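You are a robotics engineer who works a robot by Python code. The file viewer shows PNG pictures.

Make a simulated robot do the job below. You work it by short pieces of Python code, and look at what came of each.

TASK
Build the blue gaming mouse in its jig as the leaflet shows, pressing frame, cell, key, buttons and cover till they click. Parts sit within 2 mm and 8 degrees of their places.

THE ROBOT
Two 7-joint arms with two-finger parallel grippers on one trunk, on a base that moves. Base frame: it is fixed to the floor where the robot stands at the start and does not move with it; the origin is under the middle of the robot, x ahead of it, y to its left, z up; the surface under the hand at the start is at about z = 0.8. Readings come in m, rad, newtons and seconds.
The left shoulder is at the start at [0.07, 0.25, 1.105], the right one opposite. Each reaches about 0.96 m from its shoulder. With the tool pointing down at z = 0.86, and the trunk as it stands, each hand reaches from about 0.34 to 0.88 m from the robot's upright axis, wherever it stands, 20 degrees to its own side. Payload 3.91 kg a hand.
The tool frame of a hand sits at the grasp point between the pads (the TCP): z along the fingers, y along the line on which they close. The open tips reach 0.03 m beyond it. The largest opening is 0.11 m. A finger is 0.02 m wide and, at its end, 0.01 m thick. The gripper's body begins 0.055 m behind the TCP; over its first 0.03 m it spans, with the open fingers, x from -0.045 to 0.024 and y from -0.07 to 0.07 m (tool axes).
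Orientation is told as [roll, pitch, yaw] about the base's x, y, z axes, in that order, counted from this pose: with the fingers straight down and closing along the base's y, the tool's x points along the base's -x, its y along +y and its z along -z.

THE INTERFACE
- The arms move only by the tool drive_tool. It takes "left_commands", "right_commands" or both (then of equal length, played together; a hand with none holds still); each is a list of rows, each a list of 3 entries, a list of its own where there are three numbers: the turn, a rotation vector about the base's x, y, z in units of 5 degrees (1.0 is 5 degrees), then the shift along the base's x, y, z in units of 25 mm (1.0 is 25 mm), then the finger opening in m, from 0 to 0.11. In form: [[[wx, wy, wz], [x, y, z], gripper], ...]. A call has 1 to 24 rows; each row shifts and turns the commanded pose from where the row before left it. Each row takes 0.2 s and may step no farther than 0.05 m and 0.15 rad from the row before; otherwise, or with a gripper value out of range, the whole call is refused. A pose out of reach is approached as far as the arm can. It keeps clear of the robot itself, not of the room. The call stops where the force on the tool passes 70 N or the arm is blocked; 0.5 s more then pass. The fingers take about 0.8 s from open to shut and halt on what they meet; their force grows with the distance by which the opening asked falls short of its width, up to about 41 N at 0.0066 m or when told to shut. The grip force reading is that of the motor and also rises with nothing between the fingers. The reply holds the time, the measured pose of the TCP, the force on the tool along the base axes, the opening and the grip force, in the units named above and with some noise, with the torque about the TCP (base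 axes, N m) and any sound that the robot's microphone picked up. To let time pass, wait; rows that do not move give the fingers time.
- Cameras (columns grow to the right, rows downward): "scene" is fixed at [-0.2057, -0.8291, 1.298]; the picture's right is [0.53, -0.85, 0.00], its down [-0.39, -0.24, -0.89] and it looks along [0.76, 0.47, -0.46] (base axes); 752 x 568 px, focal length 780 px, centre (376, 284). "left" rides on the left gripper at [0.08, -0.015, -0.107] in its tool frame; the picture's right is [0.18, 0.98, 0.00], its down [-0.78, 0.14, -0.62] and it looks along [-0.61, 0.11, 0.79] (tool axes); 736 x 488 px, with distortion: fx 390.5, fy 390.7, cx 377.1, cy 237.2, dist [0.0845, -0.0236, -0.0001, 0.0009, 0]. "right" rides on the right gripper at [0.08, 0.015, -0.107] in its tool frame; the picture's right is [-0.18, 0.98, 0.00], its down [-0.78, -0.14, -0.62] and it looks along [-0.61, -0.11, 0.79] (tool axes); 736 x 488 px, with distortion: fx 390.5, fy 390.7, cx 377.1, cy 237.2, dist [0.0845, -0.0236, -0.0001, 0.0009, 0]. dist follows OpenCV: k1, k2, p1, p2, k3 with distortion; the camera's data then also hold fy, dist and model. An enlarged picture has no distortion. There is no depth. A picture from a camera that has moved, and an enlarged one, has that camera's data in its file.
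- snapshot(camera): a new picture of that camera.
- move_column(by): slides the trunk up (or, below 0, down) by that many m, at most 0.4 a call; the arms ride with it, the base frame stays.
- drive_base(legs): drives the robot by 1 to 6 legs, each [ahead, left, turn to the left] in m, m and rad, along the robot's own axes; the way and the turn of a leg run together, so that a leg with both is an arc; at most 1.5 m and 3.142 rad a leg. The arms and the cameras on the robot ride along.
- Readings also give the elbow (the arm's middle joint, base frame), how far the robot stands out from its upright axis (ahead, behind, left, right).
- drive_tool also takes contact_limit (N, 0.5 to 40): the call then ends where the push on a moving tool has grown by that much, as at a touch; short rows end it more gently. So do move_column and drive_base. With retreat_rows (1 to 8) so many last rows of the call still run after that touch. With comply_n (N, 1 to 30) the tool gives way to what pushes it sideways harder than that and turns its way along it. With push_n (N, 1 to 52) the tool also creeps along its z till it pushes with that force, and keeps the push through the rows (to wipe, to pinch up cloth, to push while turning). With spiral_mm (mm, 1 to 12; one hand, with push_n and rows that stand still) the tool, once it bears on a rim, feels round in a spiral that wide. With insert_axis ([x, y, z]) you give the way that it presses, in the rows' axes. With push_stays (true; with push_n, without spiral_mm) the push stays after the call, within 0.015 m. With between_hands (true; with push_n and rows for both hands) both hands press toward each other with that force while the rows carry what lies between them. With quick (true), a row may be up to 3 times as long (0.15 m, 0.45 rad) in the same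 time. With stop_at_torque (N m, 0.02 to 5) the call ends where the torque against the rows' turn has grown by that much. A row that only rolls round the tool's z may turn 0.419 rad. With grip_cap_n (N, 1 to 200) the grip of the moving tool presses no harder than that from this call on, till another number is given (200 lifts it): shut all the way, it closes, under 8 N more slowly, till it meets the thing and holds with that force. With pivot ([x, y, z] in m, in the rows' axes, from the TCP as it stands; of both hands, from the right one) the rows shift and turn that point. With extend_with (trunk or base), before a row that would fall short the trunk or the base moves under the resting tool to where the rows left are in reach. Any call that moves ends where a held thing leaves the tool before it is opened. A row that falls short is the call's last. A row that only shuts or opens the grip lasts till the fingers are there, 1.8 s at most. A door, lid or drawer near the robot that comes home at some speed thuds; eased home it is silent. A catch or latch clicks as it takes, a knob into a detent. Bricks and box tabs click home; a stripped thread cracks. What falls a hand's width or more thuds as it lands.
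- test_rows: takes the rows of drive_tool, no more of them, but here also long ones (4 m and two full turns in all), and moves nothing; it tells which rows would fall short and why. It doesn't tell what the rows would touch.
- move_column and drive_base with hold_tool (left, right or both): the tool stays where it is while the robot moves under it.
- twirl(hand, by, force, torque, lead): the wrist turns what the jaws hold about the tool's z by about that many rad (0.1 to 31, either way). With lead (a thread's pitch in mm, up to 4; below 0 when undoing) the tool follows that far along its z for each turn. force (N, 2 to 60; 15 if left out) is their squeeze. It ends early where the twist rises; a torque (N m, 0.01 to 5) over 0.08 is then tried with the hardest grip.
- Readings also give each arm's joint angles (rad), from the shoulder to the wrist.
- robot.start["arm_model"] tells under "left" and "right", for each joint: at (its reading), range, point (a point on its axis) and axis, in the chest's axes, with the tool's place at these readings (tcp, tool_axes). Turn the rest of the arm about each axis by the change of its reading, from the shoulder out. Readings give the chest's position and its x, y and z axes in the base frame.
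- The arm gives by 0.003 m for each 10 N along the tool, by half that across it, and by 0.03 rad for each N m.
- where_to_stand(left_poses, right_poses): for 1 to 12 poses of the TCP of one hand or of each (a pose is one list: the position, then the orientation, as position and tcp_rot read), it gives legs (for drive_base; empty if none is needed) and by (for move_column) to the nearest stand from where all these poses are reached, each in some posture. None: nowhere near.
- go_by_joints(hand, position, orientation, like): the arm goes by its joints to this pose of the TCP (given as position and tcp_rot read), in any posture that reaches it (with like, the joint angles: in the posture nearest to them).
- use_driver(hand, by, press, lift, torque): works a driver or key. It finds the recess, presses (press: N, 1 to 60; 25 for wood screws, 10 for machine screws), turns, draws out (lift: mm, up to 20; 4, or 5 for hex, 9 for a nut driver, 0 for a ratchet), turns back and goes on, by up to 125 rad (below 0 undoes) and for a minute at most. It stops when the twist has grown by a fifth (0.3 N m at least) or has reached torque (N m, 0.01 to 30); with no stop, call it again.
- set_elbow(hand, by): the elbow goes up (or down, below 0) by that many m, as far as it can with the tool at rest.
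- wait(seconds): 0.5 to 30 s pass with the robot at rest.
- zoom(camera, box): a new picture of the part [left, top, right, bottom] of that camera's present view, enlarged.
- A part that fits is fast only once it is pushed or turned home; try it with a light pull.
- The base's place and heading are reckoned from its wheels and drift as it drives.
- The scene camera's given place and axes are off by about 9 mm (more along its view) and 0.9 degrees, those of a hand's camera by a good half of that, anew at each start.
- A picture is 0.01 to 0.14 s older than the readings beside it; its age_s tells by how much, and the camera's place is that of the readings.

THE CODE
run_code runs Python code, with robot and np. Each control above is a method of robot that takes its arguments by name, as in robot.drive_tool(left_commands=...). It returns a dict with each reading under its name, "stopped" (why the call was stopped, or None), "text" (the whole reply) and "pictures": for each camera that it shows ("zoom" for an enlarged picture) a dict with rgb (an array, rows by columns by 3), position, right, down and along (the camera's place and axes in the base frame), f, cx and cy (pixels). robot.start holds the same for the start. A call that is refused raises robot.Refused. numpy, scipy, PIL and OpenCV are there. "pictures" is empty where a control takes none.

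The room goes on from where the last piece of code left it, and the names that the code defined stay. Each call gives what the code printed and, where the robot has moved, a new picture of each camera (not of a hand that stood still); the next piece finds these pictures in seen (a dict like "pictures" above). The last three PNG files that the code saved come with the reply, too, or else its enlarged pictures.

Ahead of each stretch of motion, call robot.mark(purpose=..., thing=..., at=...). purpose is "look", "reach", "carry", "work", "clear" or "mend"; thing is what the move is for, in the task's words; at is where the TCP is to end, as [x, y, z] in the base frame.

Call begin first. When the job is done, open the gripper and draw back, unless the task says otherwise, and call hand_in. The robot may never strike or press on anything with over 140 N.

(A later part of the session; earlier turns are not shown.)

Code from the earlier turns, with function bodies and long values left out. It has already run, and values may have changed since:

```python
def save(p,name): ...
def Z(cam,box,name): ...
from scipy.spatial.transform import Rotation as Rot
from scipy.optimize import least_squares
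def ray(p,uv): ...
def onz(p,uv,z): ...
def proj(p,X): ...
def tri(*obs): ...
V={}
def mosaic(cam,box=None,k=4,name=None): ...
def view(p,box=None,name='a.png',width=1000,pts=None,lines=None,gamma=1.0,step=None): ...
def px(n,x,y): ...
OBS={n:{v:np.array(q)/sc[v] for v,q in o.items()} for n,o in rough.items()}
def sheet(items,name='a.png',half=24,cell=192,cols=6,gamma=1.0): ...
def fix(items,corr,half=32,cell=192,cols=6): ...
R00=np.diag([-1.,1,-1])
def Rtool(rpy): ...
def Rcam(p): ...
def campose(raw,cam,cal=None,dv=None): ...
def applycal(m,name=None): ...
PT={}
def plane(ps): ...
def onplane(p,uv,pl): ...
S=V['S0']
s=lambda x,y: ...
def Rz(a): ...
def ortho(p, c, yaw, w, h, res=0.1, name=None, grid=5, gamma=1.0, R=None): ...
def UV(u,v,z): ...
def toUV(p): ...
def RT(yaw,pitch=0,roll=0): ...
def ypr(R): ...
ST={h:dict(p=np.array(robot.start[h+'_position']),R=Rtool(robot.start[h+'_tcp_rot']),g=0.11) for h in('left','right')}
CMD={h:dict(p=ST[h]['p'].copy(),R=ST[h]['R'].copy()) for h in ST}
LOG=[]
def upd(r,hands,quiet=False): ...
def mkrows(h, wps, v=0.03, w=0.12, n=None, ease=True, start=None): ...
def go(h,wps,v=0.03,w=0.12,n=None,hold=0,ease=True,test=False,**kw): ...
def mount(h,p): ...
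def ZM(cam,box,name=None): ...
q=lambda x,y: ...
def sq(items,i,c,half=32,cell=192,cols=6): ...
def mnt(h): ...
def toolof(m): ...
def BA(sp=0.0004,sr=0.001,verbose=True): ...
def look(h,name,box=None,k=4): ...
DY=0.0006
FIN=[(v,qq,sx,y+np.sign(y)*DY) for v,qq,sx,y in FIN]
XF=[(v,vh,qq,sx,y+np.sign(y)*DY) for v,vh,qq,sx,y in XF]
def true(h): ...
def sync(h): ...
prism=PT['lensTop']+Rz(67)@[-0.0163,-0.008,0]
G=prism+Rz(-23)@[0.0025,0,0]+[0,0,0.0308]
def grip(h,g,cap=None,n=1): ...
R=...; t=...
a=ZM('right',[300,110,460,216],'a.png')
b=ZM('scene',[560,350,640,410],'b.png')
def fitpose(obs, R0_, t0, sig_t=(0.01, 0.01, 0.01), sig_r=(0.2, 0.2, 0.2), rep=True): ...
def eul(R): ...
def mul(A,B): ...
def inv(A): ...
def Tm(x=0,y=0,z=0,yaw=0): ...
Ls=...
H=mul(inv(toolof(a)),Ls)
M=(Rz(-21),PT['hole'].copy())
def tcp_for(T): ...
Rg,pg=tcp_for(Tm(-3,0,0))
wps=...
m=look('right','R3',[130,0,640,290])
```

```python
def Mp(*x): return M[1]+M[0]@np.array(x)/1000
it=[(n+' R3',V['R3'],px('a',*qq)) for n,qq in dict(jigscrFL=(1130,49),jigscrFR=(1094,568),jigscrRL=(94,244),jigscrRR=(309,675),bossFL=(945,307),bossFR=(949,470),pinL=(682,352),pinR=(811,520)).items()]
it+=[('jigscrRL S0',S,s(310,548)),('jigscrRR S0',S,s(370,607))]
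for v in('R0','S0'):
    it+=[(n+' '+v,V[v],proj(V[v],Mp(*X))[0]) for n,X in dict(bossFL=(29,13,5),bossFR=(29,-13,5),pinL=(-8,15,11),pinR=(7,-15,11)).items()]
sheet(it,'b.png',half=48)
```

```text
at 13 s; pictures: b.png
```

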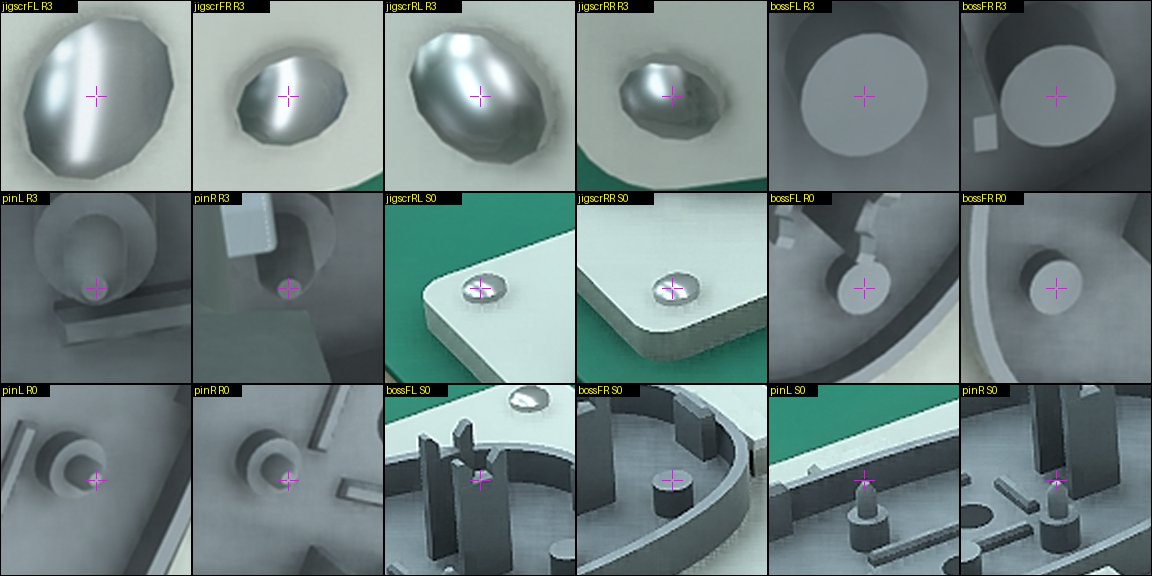

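```python
for n in('jigscrRL','jigscrRR','bossFL','bossFR','pinL','pinR'): OBS[n]={}
fix(it,[(98,98),(292,101),(479,97),(671,101),(864.5,94.5),(1058,95.5),(94,289),(288,289),(484,288),(676,289),(864,287.5),(1056,287),(96,479),(288,479),None,(672.5,480.5),(865,481),(1057,482)],half=48)
BA()
ML=dict(hole=(0,0,0),bossFL=(29,13,5),bossFR=(29,-13,5),pinL=(-8,15,11),pinR=(7,-15,11))
d=PT['jigscrFL']+PT['jigscrFR']-PT['jigscrRL']-PT['jigscrRR'];yaw=np.degrees(np.arctan2(d[1],d[0]));print(yaw)
M=(Rz(yaw),PT['hole'].copy())
def inM(p): return M[0].T@(p-M[1])*1000
for n in list(ML)+['jigscrFL','jigscrFR','jigscrRL','jigscrRR']: print(n,inM(PT[n]).round(2))
ortho(V['R3'],Mp(0,0,0),yaw,70,56,0.07,'a.png')
ortho(V['R3'],Mp(-17,0,7),yaw,140,80,0.1,'b.png')
a=ZM('right',[330,100,460,186],'c.png')
```

```text
L0 7 rms 0.22 []
R0 19 rms 0.22 []
R1 4 rms 0.11 []
R2 2 rms 0.12 []
R3 8 rms 0.14 []
S0 26 rms 0.34 []
xf S1 R1 [ 0.1 -0. ]
xf S1 R1 [ 1.2 -0.7]
xf S1 R1 [0.2 0. ]
xf S2 R2 [-1.4  0.4]
xf S2 R2 [-0.1 -0.2]
xf S2 R2 [-1.4 -0.1]
scene [10.3 -5.8  6.2  2.1 -1.  -7.1] +- [2.6 1.7 1.6 1.6 2.3 1.1]
left [-3.3 -5.6 -4.2  4.8 -0.  -1. ] +- [3.5 3.6 1.5 0.7 0.7 0.6]
right [ 2.4 -6.   4.7 -0.8  1.5  4.2] +- [2.  1.8 1.4 0.3 0.5 0.5]
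finger [0.0096 0.03  ]
L0 [-0.32 -0.21 -0.01  0.03 -0.09  0.11]
R0 [-0.05  0.12 -0.27 -0.04 -0.04  0.03]
R1 [ 0.35 -0.14  0.23  0.03  0.52  0.11]
R2 [-0.15  0.08  0.    0.   -0.25 -0.08]
R3 [ 0.07  0.08  0.17 -0.01 -0.05 -0.19]
hole [ 0.4068 -0.297   0.8062] +- [0.4606 0.4518 0.8759]
-21.134918480726604
hole [0. 0. 0.]
bossFL [28.96 13.04  4.95]
bossFR [ 28.97 -12.95   4.9 ]
pinL [-8.02 15.06 10.72]
pinR [  6.94 -14.88  10.55]
jigscrFL [54.01 39.96 -1.25]
jigscrFR [ 53.97 -39.98  -1.16]
jigscrRL [-87.98  39.97  -1.34]
jigscrRR [-87.87 -40.    -1.34]
at 13 s; pictures: a.png, b.png, c.png
```

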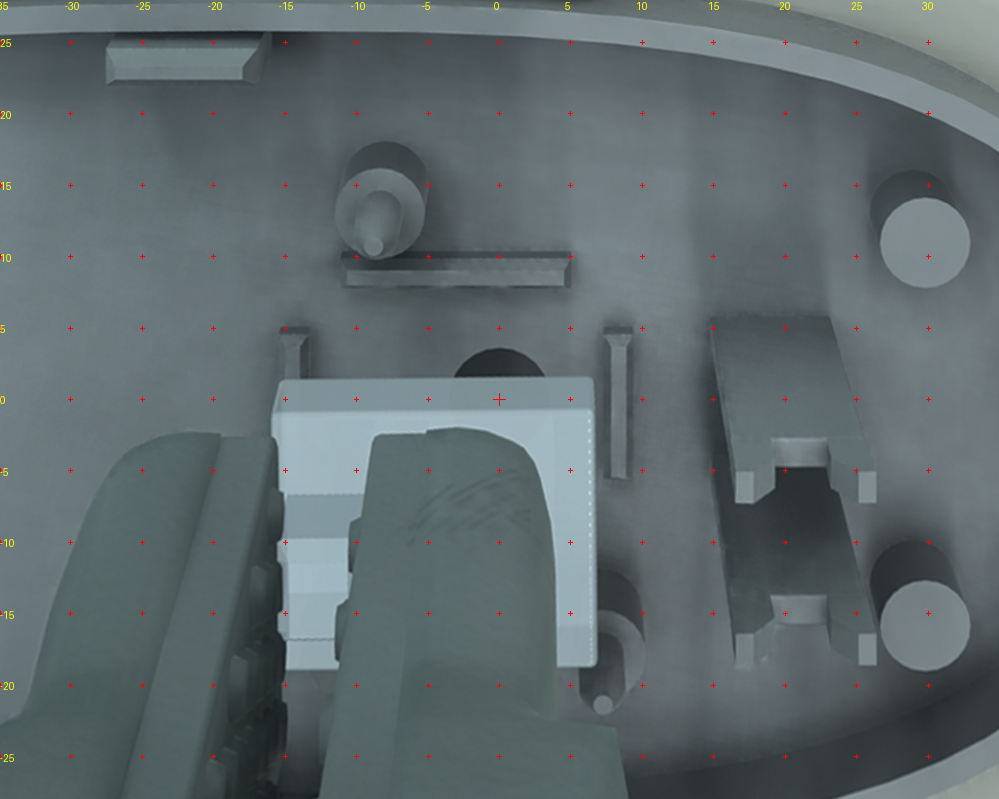

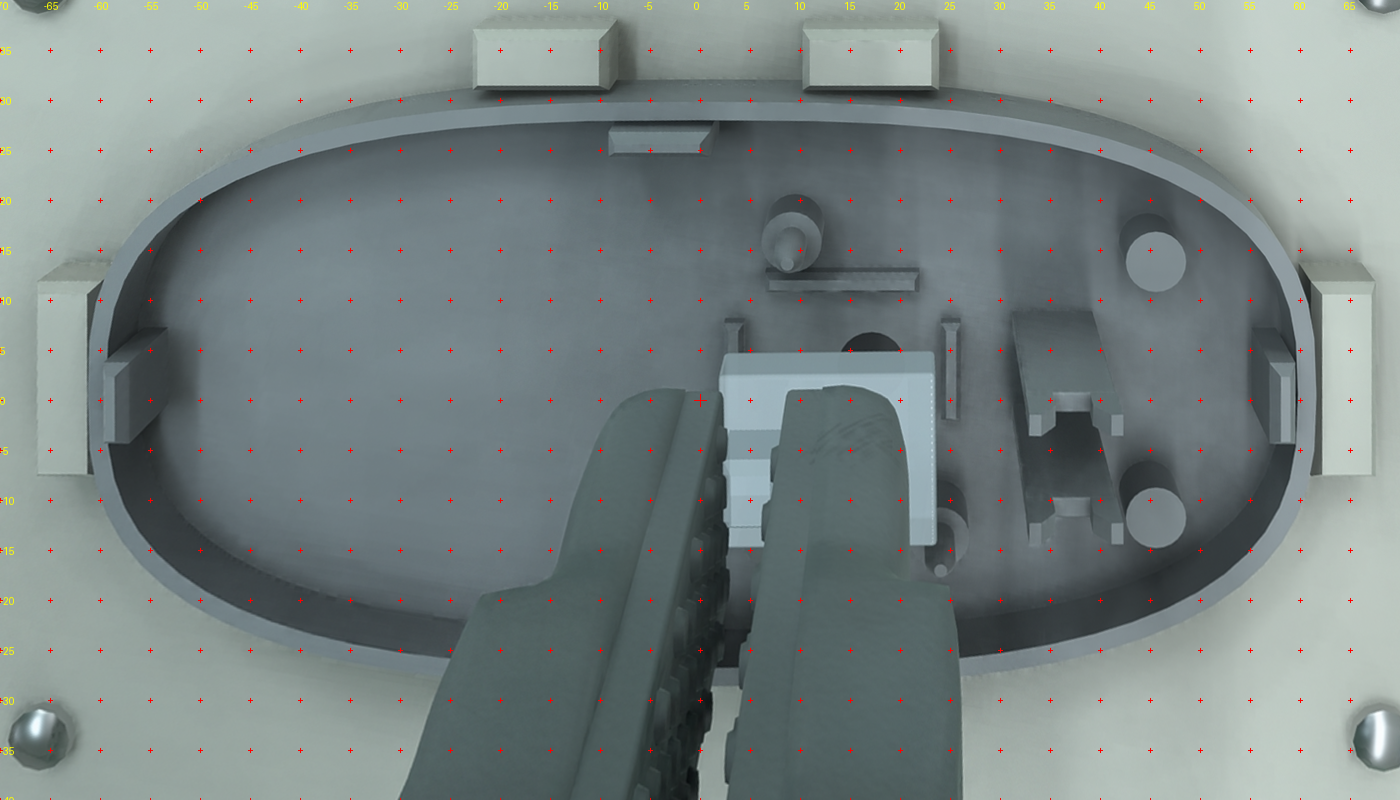

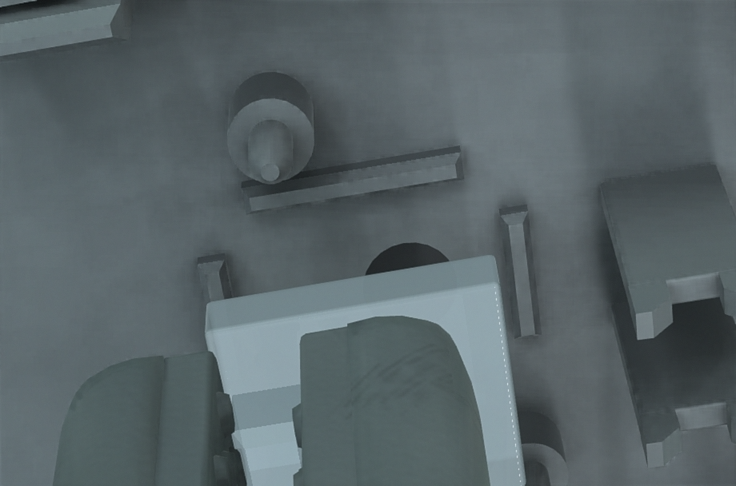

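```python
def opix(p,c,yaw,w,h,res,x,y):
    return proj(p,c+Rz(yaw)@np.array([x*res-w/2,h/2-y*res,0])/1000)[0]
o_=lambda x,y:opix(V['R3'],Mp(0,0,0),yaw,70,56,0.07,x,y)
m=V['R3'];T0=mul(toolof(m),H);print('predicted',inM(T0[1]),eul(M[0].T@T0[0]))
Ls=fitpose([(m,(-10,7.9,0),o_(280,380)),(m,(10,7.9,0),o_(593,377)),(m,(-10,7.9,4.4),o_(272,412)),(m,(10,7.9,4.4),o_(594,408)),(m,(10,-8,4.4),o_(597,666))],*T0,sig_t=(.002,.002,.0003),sig_r=(.01,.01,.1))
print('measured',inM(Ls[1]),eul(M[0].T@Ls[0]))
H=mul(inv(toolof(m)),Ls)
def held(h):
    T=mul(inv(M),mul(sync(h),H));print('held part in M',(T[1]*1000).round(2),eul(T[0]));return T
held('right')
Rg,pg=tcp_for(Tm(-3,0,3))
r=go('right',[(pg,Rg,None)],v=0.005,hold=2)
held('right')
a=ZM('right',[330,100,460,186],'c.png')
```

```text
predicted [-3.6114 -0.0256 13.5314] [ 0.1   0.2  -0.05]
fit t [ 0.4033 -0.2957  0.8197] ypr [-20.58   0.17  -0.25] res [-0.1 -0.3 -0.2 -0.6 -0.2  0.3  0.4  0.5  0.1  0.1]
measured [-3.7051 -0.0662 13.4668] [ 0.56  0.17 -0.25]
held part in M [-3.72 -0.02 13.66] [ 0.55  0.17 -0.25]
right t 14.4 p [ 0.397  -0.2943  0.8467] ypr [-110.92    0.17   -0.46] F [-0.5, 0.6, -0.5] T [0.02, 0.03, -0.01] w 0.0042 gf 10.7
   >> None ['left_mean force: [0.43, -0.14, -0.15]', 'right_mean force: [0.08, -0.02, 0.31]', "right joints allow a turn about the tool's z of: [3.142, -2.793]"]
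held part in M [-4.58  0.03  5.12] [ 0.11  0.34 -0.19]
at 14 s; pictures: scene, right, c.png
```

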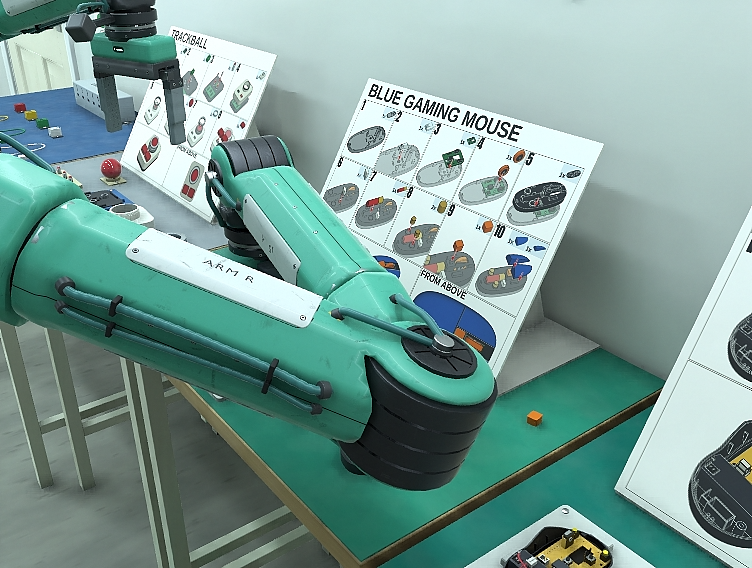

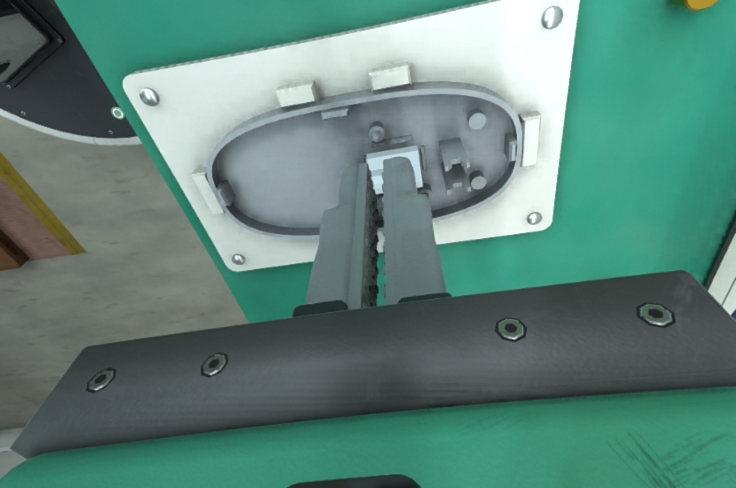

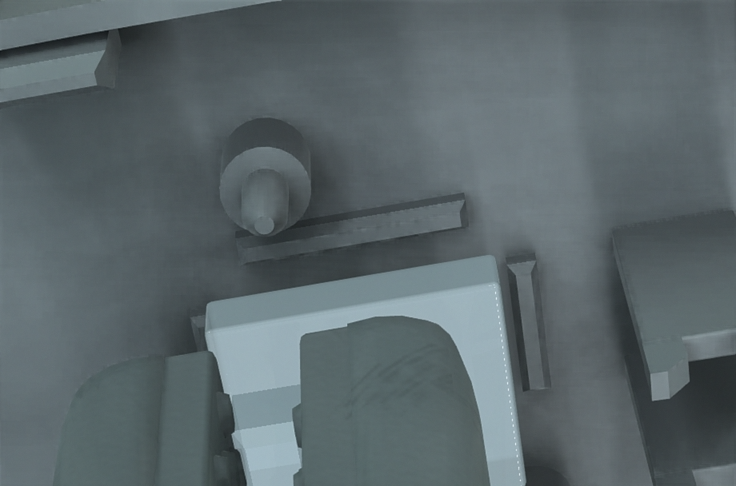

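```python
Rg,pg=tcp_for(Tm(-3,0,2.6))
r=go('right',[(pg,None,None)],n=1,hold=2)
T=held('right')
a=ZM('right',[330,100,460,186],'c.png')
print(r['chest position'],r['right_joint angles'],LOG[-2]['chest position'],LOG[-3]['chest position'])
```

```text
right t 15.1 p [ 0.3982 -0.2941  0.8446] ypr [-110.92    0.17   -0.46] F [0.0, 0.2, 0.4] T [-0.01, 0.02, 0.01] w 0.0042 gf 10.9
   >> None ['left_mean force: [-0.15, 0.24, -0.2]', 'right_mean force: [-0.47, 0.17, 0.5]', "right joints allow a turn about the tool's z of: [3.142, -2.793]"]
held part in M [-3.4   0.15  2.51] [-0.01  0.38 -0.33]
[0.0045, -0.0015, 1.1042] [0.689, 1.114, -0.796, 2.347, -1.855, 1.773, -0.145] [0.0045, -0.0015, 1.1042] [0.0046, -0.0015, 1.1043]
at 15 s; pictures: scene, c.png
```

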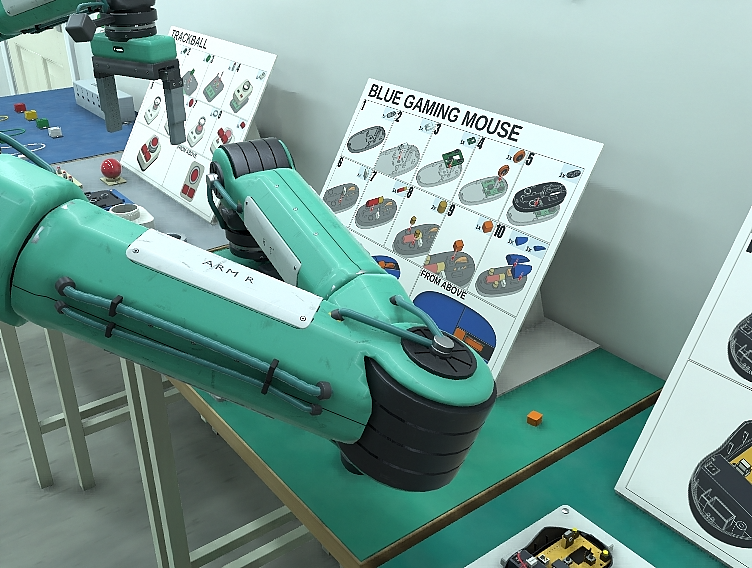

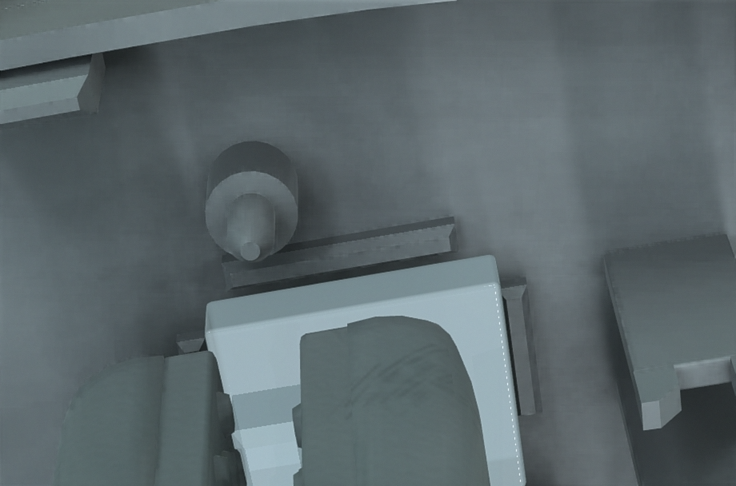

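```python
Rg,pg=tcp_for(Tm(-2.9,0,-0.5))
r=go('right',[(pg,None,None)],n=2,hold=2,contact_limit=4)
T=held('right')
a=ZM('right',[330,100,460,186],'c.png')
```

```text
right t 16.3 p [ 0.3972 -0.2949  0.8423] ypr [-110.92    0.17   -0.46] F [0.8, -0.5, 0.3] T [0.0, -0.02, 0.04] w 0.0042 gf 10.3
   >> stopped in row 3 (right hand): the force on the tool changed by as much as was asked; the commanded pose now lies on the row's line, as far along as the tool got ["right joints allow a turn about the tool's z of: [3.142, -2.793]", "stopped in row 3 (right hand): the force on the tool changed by as much as was asked; the commanded pose now lies on the row's line, as far along as the tool got"]
held part in M [-3.24 -0.48  0.33] [ 0.07  0.26 -0.28]
at 16 s; pictures: scene, c.png
```

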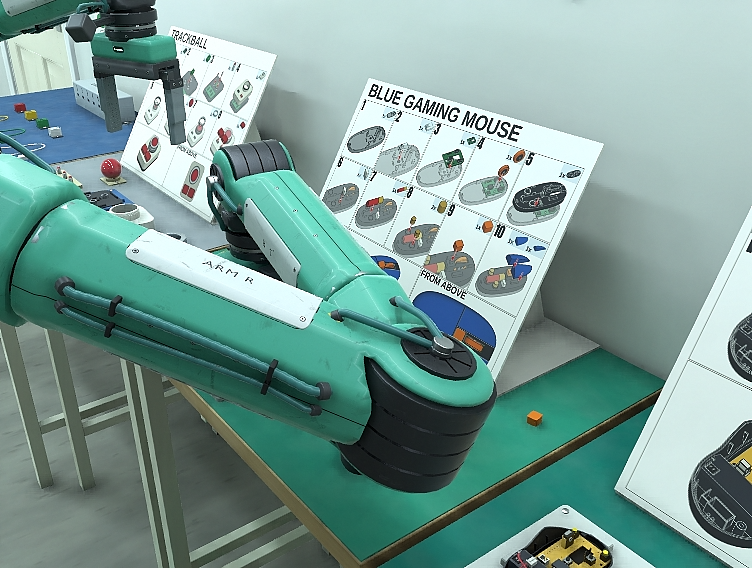

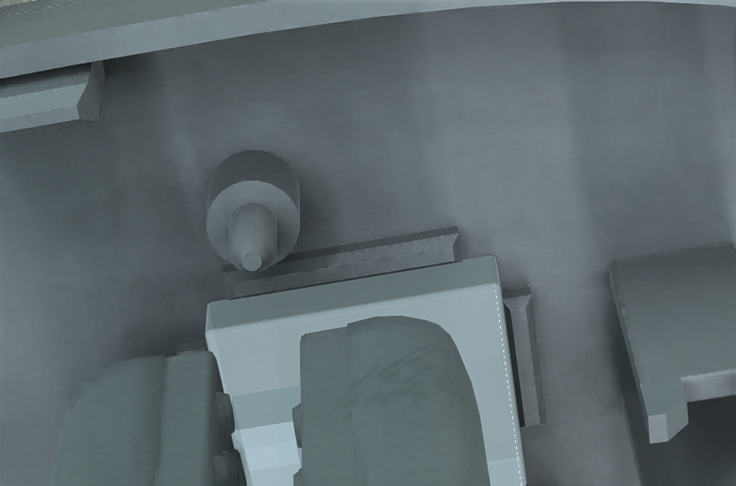

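```python
robot.mark(purpose='clear',thing='lens',at=(CMD['right']['p']+[0,0,0.04]).tolist())
grip('right',0.0125)
a=ZM('right',[330,100,460,186],'c.png')
ortho(S,PT['plus']+[-0.012,-0.012,0],-19,140,80,0.1,'a.png',gamma=0.6)
ortho(V['L0'],(PT['redL']+PT['redR'])/2+Rz(-21)@[-0.02,0,-0.008],-21,80,60,0.08,'b.png')
print(PT['plus'],PT['redL'],PT['redR'])
```

```text
right t 17.4 p [ 0.397  -0.2944  0.8422] ypr [-110.98    0.23   -0.57] F [0.8, 0.0, -0.7] T [-0.01, 0.01, 0.04] w 0.0125 gf 0.0
   >> None ['left_mean force: [0.15, 0.09, -0.26]', 'right_mean force: [-0.27, 0.18, -0.15]', "right joints allow a turn about the tool's z of: [3.142, -2.793]"]
[ 0.3455 -0.5066  0.8109] [ 0.6066 -0.0611  0.8193] [ 0.5965 -0.0873  0.8195]
at 17 s; pictures: scene, right, c.png, a.png, b.png
```

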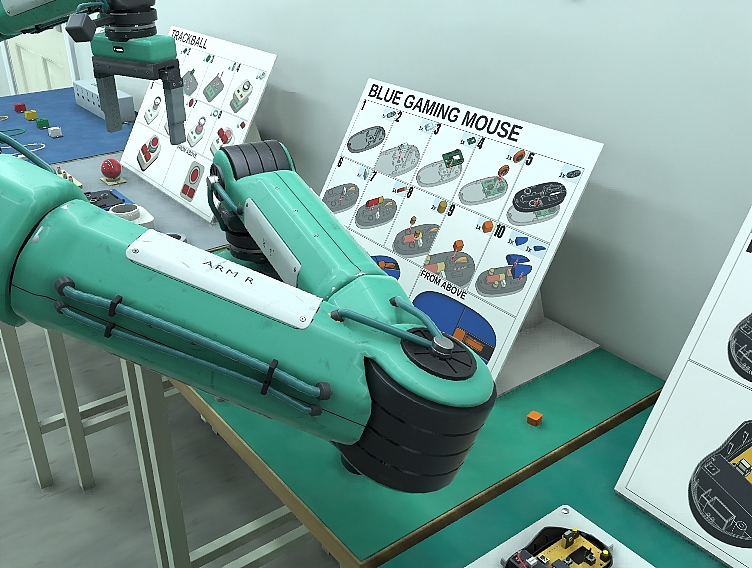

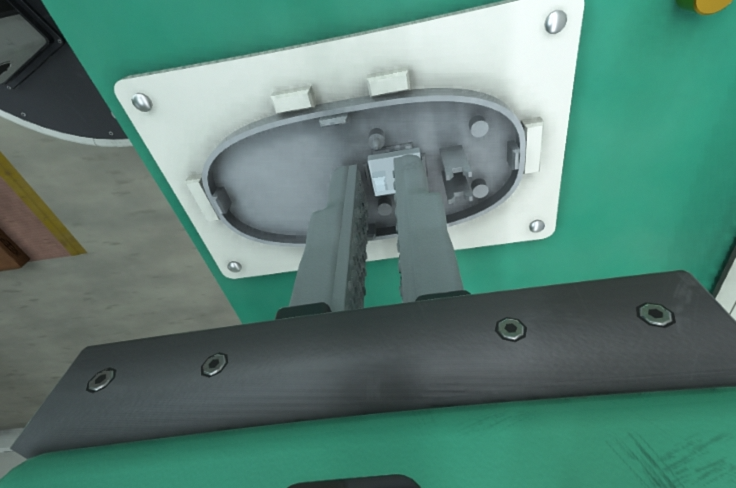

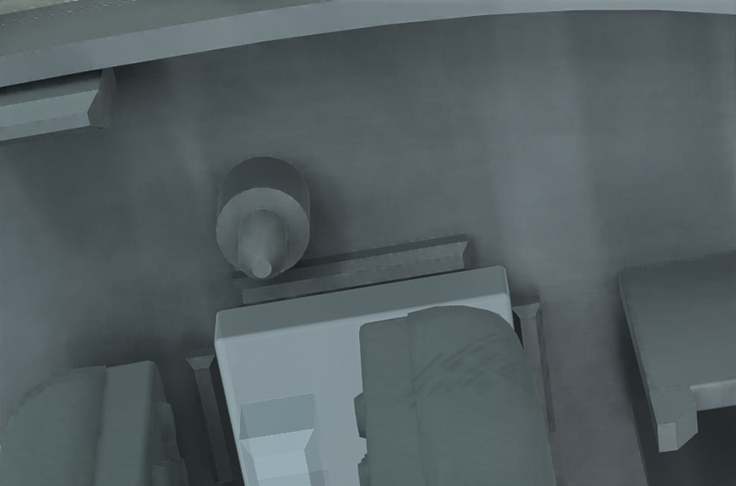

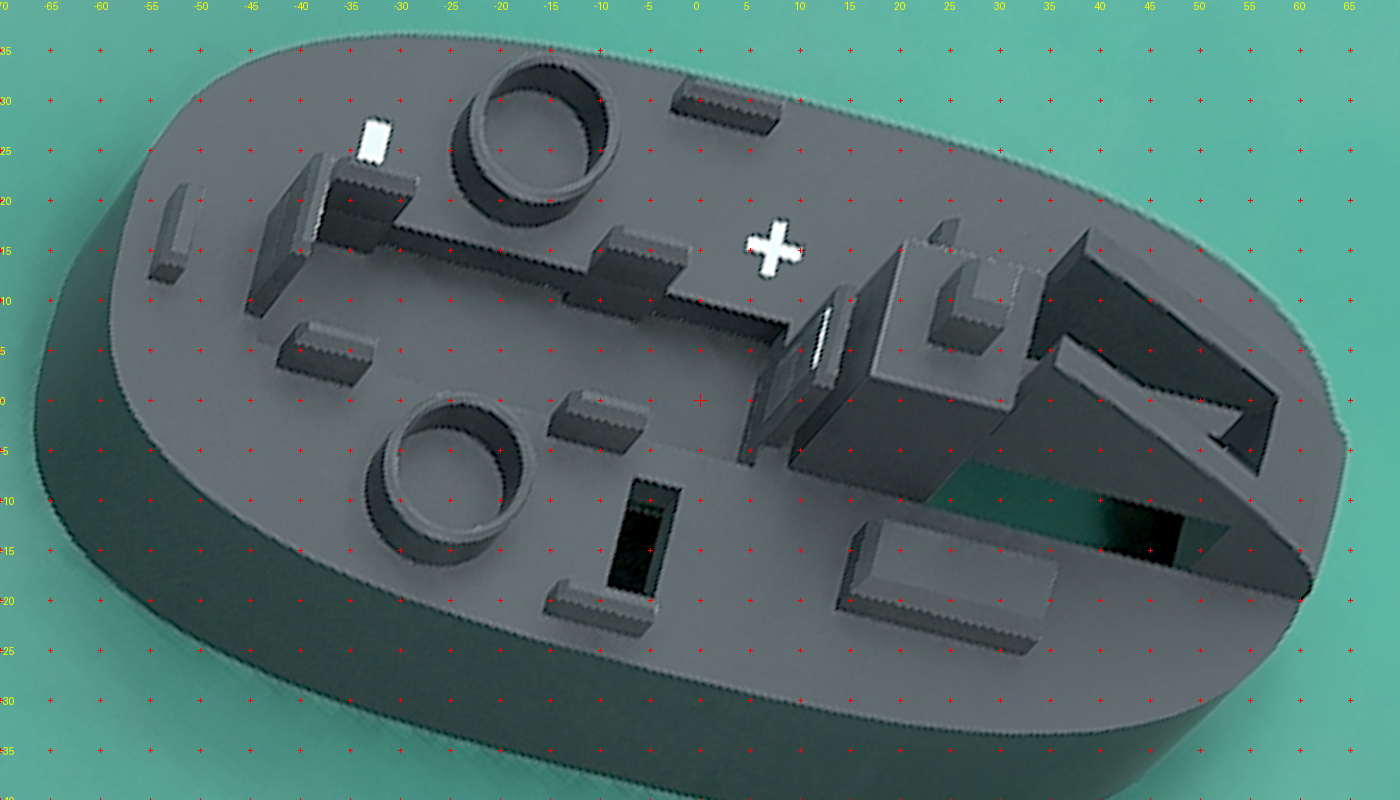

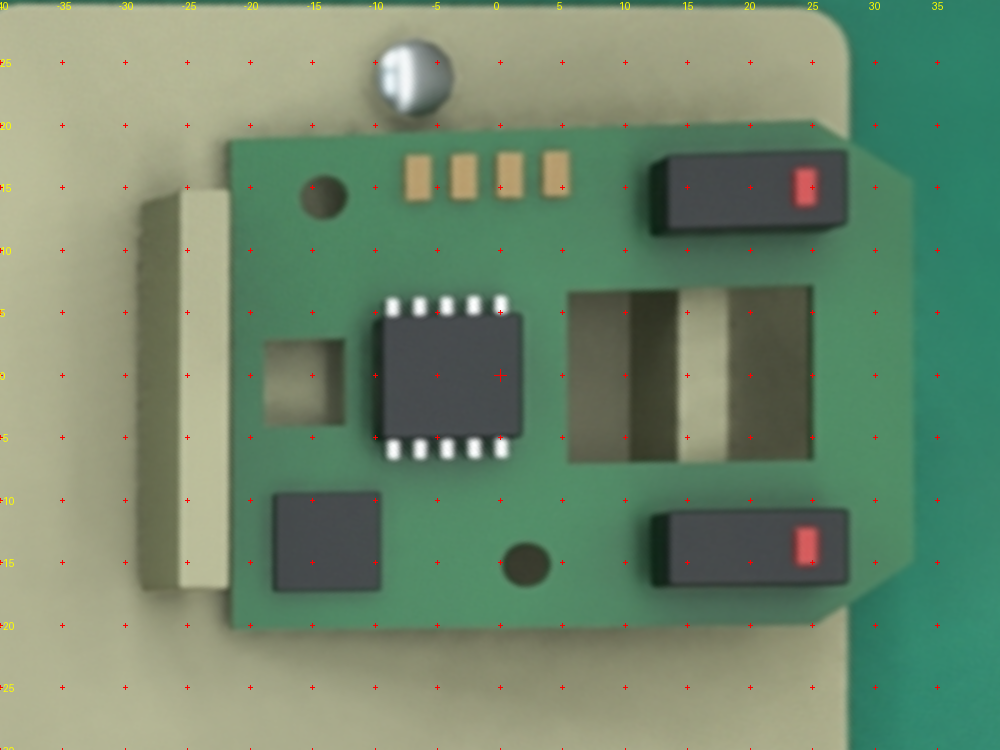

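```python
R,t=sync('right')
W=np.array([0.336,-0.518,0.97])+Rz(-32.5)@[-0.02,0,0]
robot.mark(purpose='clear',thing='lens',at=W.tolist())
r=go('right',[(t+[0,0,0.025],None,None,0.015),(t+[-0.005,-0.02,0.06],None,0.02),(W,RT(-32.5),0.08)],v=0.04,w=0.13)
m=look('right','R4',[200,0,736,260]);view(m,None,'a.png',1400,gamma=0.7)
```

```text
right t 20.9 p [ 0.3186 -0.5062  0.9701] ypr [-32.37  -0.06   0.29] F [0.1, 0.1, -0.1] T [0.01, -0.01, 0.03] w 0.0785 gf 0.1
   >> None ["right joints allow a turn about the tool's z of: [5.585, -0.698]"]
R4 true [ 0.3176 -0.5071  0.971 ] [-32.45  -0.11   0.17] true-reading [-1.  -0.9  0.9] true-cmd [-1.5  0.1  1. ]
a.png origin 0 0 scale 0.6705
at 21 s; pictures: scene, right, a.png
```

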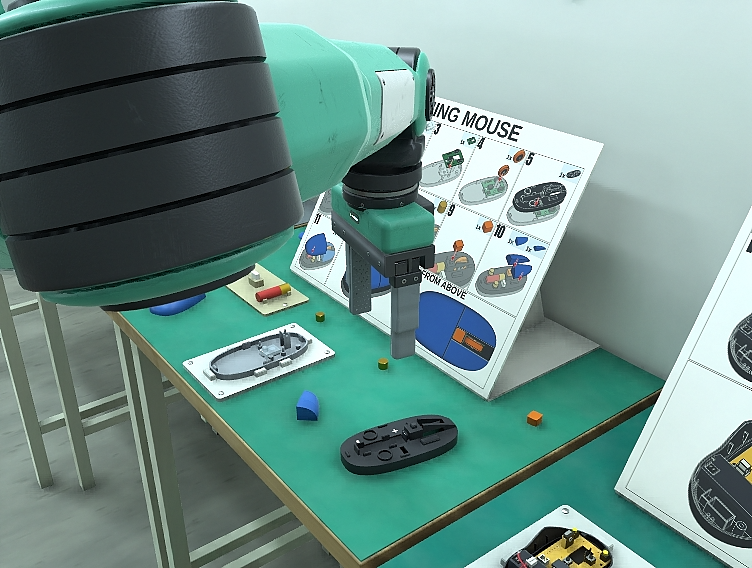

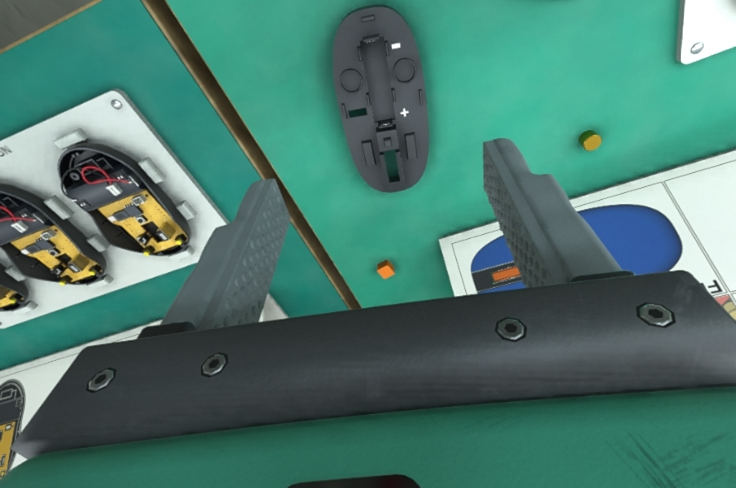

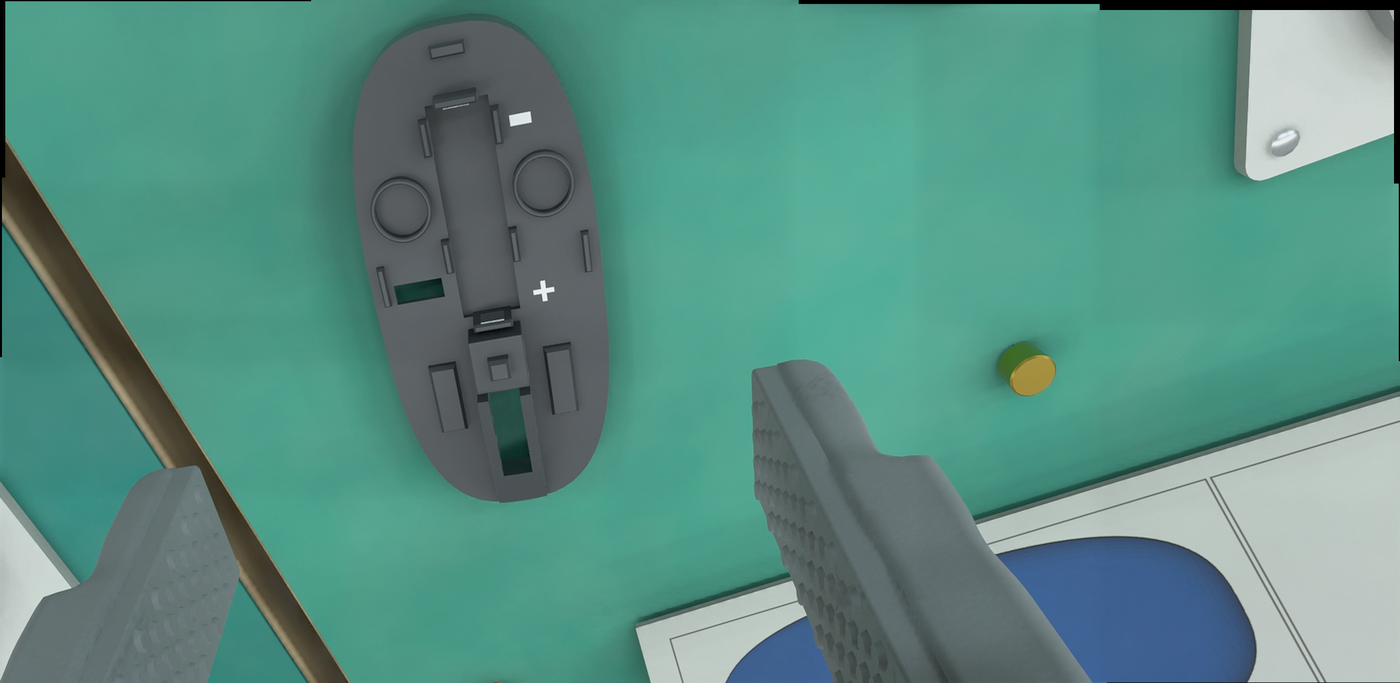

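```python
z=ZM('scene',[235,320,315,380])
def box_lines(T,x0,x1,y0,y1,z0,z1,p):
    L=[]
    for zz in(z0,z1): L.append([(x0,y0,zz),(x1,y0,zz),(x1,y1,zz),(x0,y1,zz),(x0,y0,zz)])
    for xx in(x0,x1):
        for yy in(y0,y1): L.append([(xx,yy,z0),(xx,yy,z1)])
    return [proj(p,np.array(l)/1000@T[0].T+T[1]) for l in L]
view(z,None,'c.png',1000,lines=box_lines(M,-13,7,-8,8,0,4.5,z))
cb=(PT['redL']+PT['redR'])/2+Rz(-21)@[-0.02,0,-0.008]
view(S,[690,640,900,790],'a.png',1260)
ortho(V['R4'],PT['plus']+Rz(-32.5)@[-0.002,-0.014,0],-32.5,140,80,0.1,'b.png',gamma=0.6)
```

```text
c.png origin 0 0 scale 1.3298
a.png origin 690 640 scale 6.0
at 21 s; pictures: c.png, a.png, b.png
```

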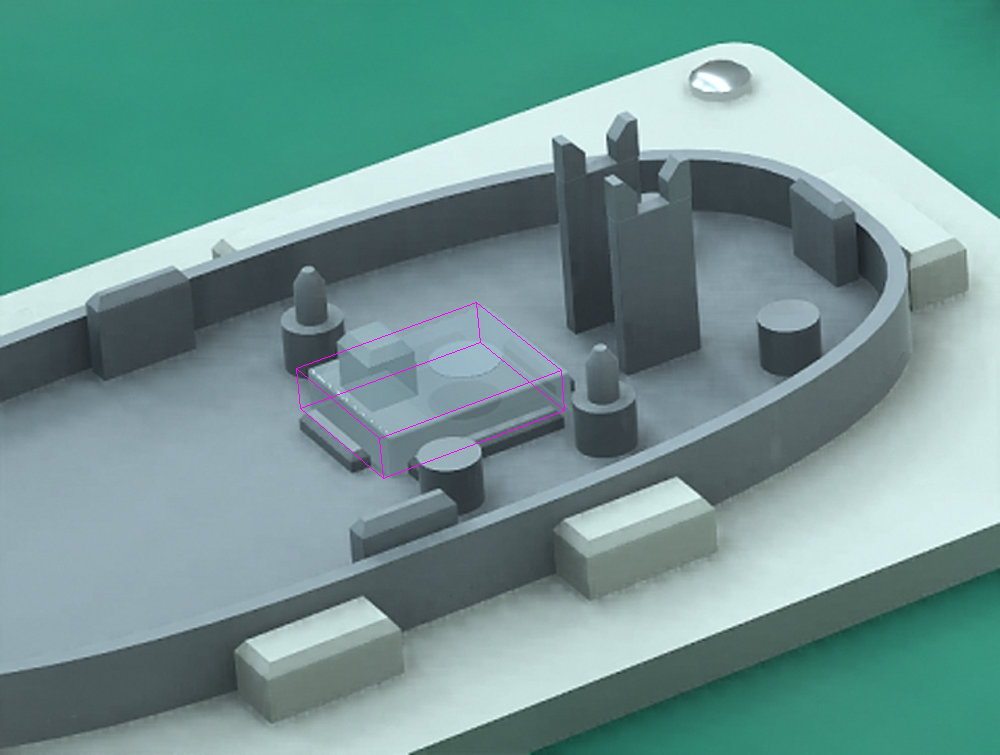

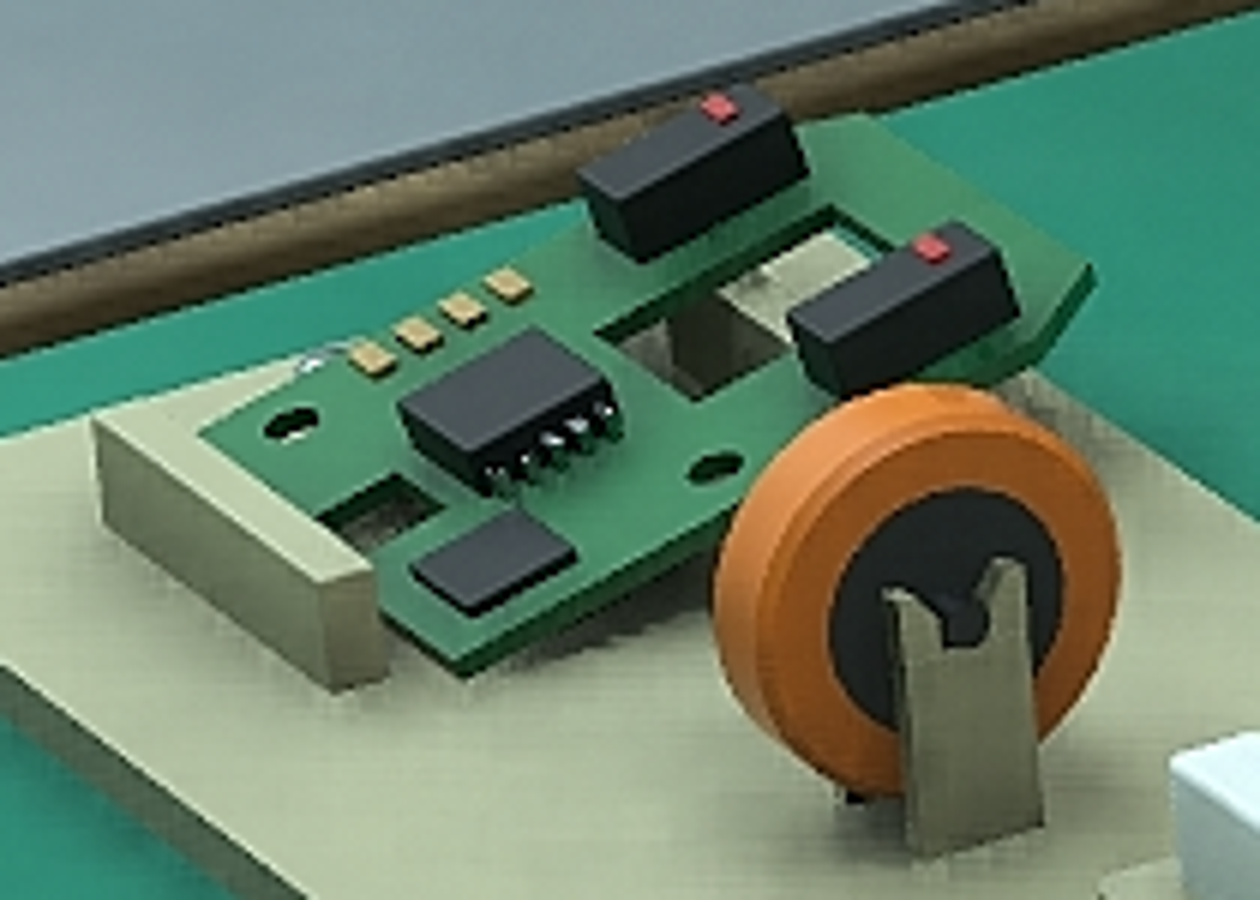

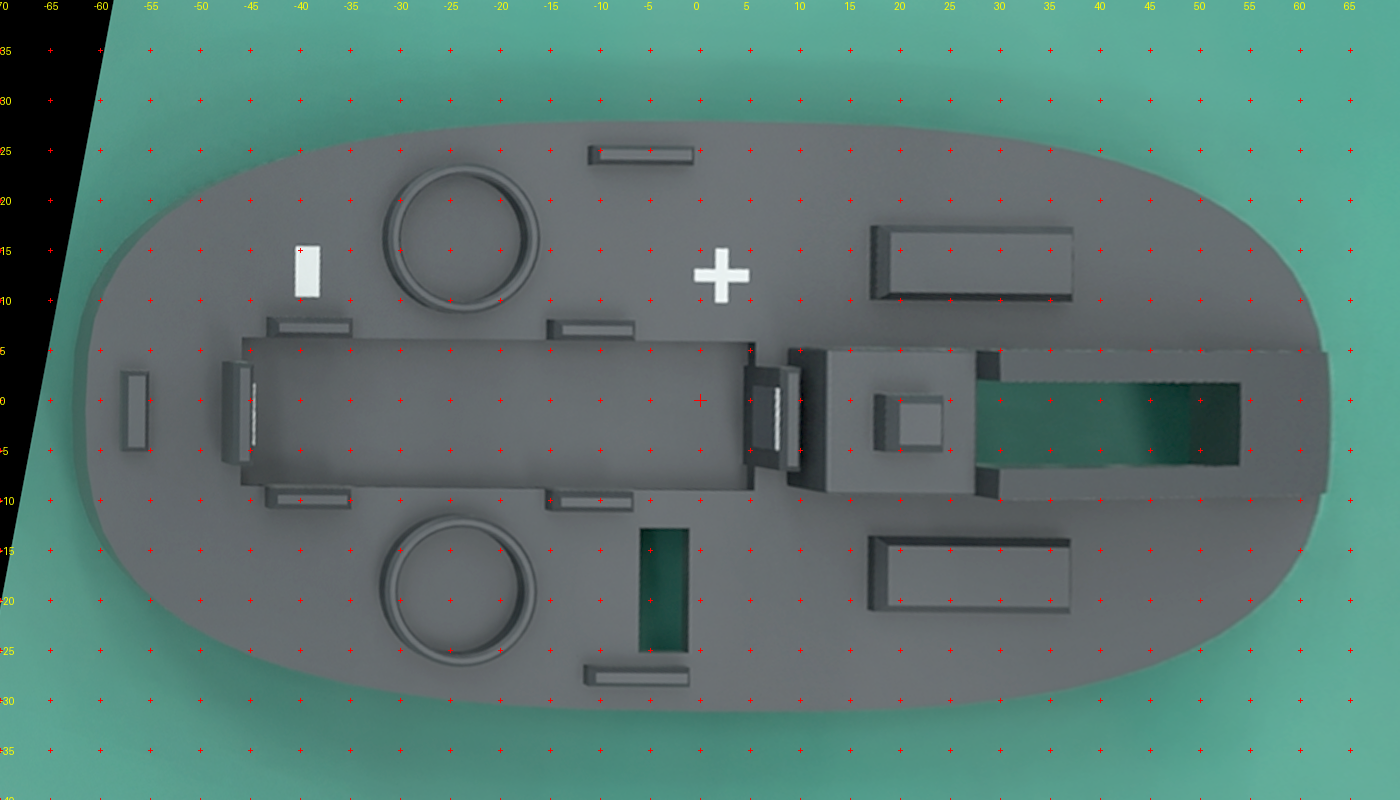

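```python
ol=lambda x,y:opix(V['L0'],cb,-21,80,60,0.08,x,y)
BP=dict(bhL=((323,197),(291,423)),bhR=((526,564),(716,467)),bRL=((232,141),(196,434)),bRR=((232,628),(454,661)),bFR=((913,560),(1088,262)),bFL=((912,180),(862,113)),
swL1=((669,154),(577,176)),swL2=((669,228),(620,204)),swL3=((848,222),(785,111)),swR1=((669,511),(784,317)),swR2=((669,586),(830,347)),swR3=((849,584),(1000,251)),
chip1=((384,314),(397,405)),chip2=((384,438),(470,454)),chip3=((522,437),(607,376)),chip4=((522,313),(535,327)),win1=((567,292),(592,333)),win2=((568,463),(696,402)),win3=((813,286),(832,204)),pad1=((418,178),(371,357)),pad4=((556,174),(508,283)))
for n,(l_,s_) in BP.items(): OBS[n]={'L0':ol(*l_),'S0':np.array(px('a',*s_))}
cf=PT['plus']+Rz(-32.5)@[-0.002,-0.014,0]
OBS['plus']['R4']=opix(V['R4'],cf,-32.5,140,80,0.1,721.5,275.5)
q4=lambda x,y:np.array((x,y))/.6705
OBS['w1']['R4']=q4(1032.5,375.5);OBS['jigscrFR']['R4']=q4(1285,142);OBS['leafBRin']['R4']=q4(670.5,639)
BA()
for n in BP: print(n,(toUV(PT[n]-PT['bhL'])*1000).round(1))
pl_=plane([PT[n] for n in('bhL','bhR','bRL','bRR','bFR','bFL','win1','win2','win3')]);print(toUV(pl_[1]),np.degrees(np.arccos(pl_[1][2])))
ez=pl_[1];ey=PT['bRL']-PT['bRR']+PT['bFL']-PT['bFR']+PT['swL1']-PT['swR2'];ey-=ez*(ey@ez);ey/=np.linalg.norm(ey);RB=np.stack([np.cross(ey,ez),ey,ez],1)
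B=(RB,(PT['bhL']+PT['bhR'])/2-RB@[-0.0005,0,0.0066]);print(B[1],eul(RB))
for n in BP: print(n,(RB.T@(PT[n]-B[1])*1000).round(1))
```

```text
L0 28 rms 0.25 []
R0 19 rms 0.32 []
R1 4 rms 0.23 []
R2 2 rms 0.12 []
R3 8 rms 0.19 []
R4 4 rms 0.70 []
S0 47 rms 0.63 [('bRL', [-5.1, 1.3])]
xf S1 R1 [ 0.3 -0.1]
xf S1 R1 [ 1.3 -0.7]
xf S1 R1 [ 0.3 -0.1]
xf S2 R2 [-1.4  0.4]
xf S2 R2 [-0.2 -0.2]
xf S2 R2 [-1.5 -0.2]
scene [10.5 -6.3  6.   2.5 -0.7 -7.5] +- [2.4 1.6 1.6 1.5 2.1 1. ]
left [-1.5 -6.1 -4.4  4.9  0.3 -1. ] +- [3.4 3.6 1.4 0.7 0.6 0.6]
right [ 3.7 -5.3  5.5 -1.   1.8  4.2] +- [1.9 1.7 1.3 0.3 0.4 0.5]
finger [0.0096 0.03  ]
L0 [-0.34 -0.13  0.04  0.02 -0.06  0.06]
R0 [-0.8   0.11  0.47 -0.06 -0.26  0.19]
R1 [-0.02 -0.06  0.42 -0.06  0.38  0.1 ]
R2 [-0.18  0.11 -0.02 -0.02 -0.31 -0.12]
R3 [ 0.11  0.34  0.1  -0.24 -0.09 -0.28]
R4 [ 1.41 -0.81 -1.06  0.41  0.41  0.01]
hole [ 0.4065 -0.297   0.8063] +- [0.4556 0.4377 0.8725]
bhL [0. 0. 0.]
bhR [ 14.7 -30.    3.6]
bRL [-6.6  4.6 -1.1]
bRR [ -6.6 -35.   -1.7]
bFR [ 41.9 -29.9  10.2]
bFL [41.8  0.1 10.2]
swL1 [22.6  2.1 10.4]
swL2 [22.5 -3.7 10.4]
swL3 [34.8 -3.6 13.6]
swR1 [ 22.5 -26.   10.5]
swR2 [ 22.5 -31.9  10.5]
swR3 [ 34.9 -31.9  13.7]
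chip1 [ 3.  -9.9  4.1]
chip2 [  3.  -19.9   4.2]
chip3 [ 12.8 -20.    6.9]
chip4 [ 12.8 -10.1   6.8]
win1 [17.6 -8.2  4.3]
win2 [ 17.7 -21.9   4.4]
win3 [35.1 -8.1  8.4]
pad1 [6.6 1.2 2.4]
pad4 [16.5  1.3  4.8]
[-0.2334 -0.0055  0.9724] 13.503068359842047
[ 0.5804 -0.0664  0.8011] [-21.05 -13.5    0.33]
bhL [-8.1 15.   6.5]
bhR [  7.1 -15.    6.7]
bRL [-14.8  19.6   6.9]
bRR [-14.9 -20.    6.5]
bFR [ 35.1 -14.9   6.8]
bFL [35.  15.1  6.6]
swL1 [16.2 17.2 11.3]
swL2 [16.3 11.3 11.4]
swL3 [28.9 11.4 11.6]
swR1 [ 16.3 -11.   11.6]
swR2 [ 16.3 -16.9  11.6]
swR3 [ 29.  -16.8  11.8]
chip1 [-4.2  5.1  9.8]
chip2 [-4.2 -4.9 10. ]
chip3 [ 5.9 -5.  10.3]
chip4 [ 5.9  4.9 10.1]
win1 [10.   6.8  6.6]
win2 [10.2 -6.9  6.7]
win3 [28.   6.9  6.5]
pad1 [-1.2 16.2  7.2]
pad4 [ 9.1 16.3  7.3]
at 21 s; pictures: none, as the robot has not moved
```

```python
OBS.pop('bRL')
def setM():
    global M,yaw
    d=PT['jigscrFL']+PT['jigscrFR']-PT['jigscrRL']-PT['jigscrRR'];yaw=np.degrees(np.arctan2(d[1],d[0]));M=(Rz(yaw),PT['hole'].copy())
setM()
RB=Rot.from_euler('xyz',[0,-13.9,-21.1],degrees=True).as_matrix()
def boardpose(): return (RB,(PT['bhL']+PT['bhR'])/2-RB@[-0.0005,0,0.0066])
B=boardpose();G=B[1]+RB@[0.0226,0,0.0375];RG=RB@R00
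R,t=sync('left')
wps=[(G+RB@[0,0,0.07],RG,0.046),(G+RB@[0,0,0.02],None,None,0.02)]
go('left',wps+[(G,None,None)],test=True)
robot.mark(purpose='reach',thing='board',at=G.tolist())
r=go('left',wps,hold=1)
m=look('left','L1',[100,0,640,300]);view(m,None,'a.png',1400)
```

```text
10 every row is in reach
left t 24.0 p [ 0.5898 -0.0677  0.8642] ypr [-21.03 -13.64  -0.06] F [0.2, 0.5, 0.0] T [0.01, 0.01, 0.0] w 0.0459 gf 0.1
   >> None ["left joints allow a turn about the tool's z of: [0.873, -5.585]"]
L1 true [ 0.5872 -0.0678  0.864 ] [-20.94 -13.62   0.01] true-reading [-2.6 -0.1 -0.2] true-cmd [-0.8  1.6  1.6]
a.png origin 0 0 scale 0.6604
at 24 s; pictures: scene, left, a.png
```

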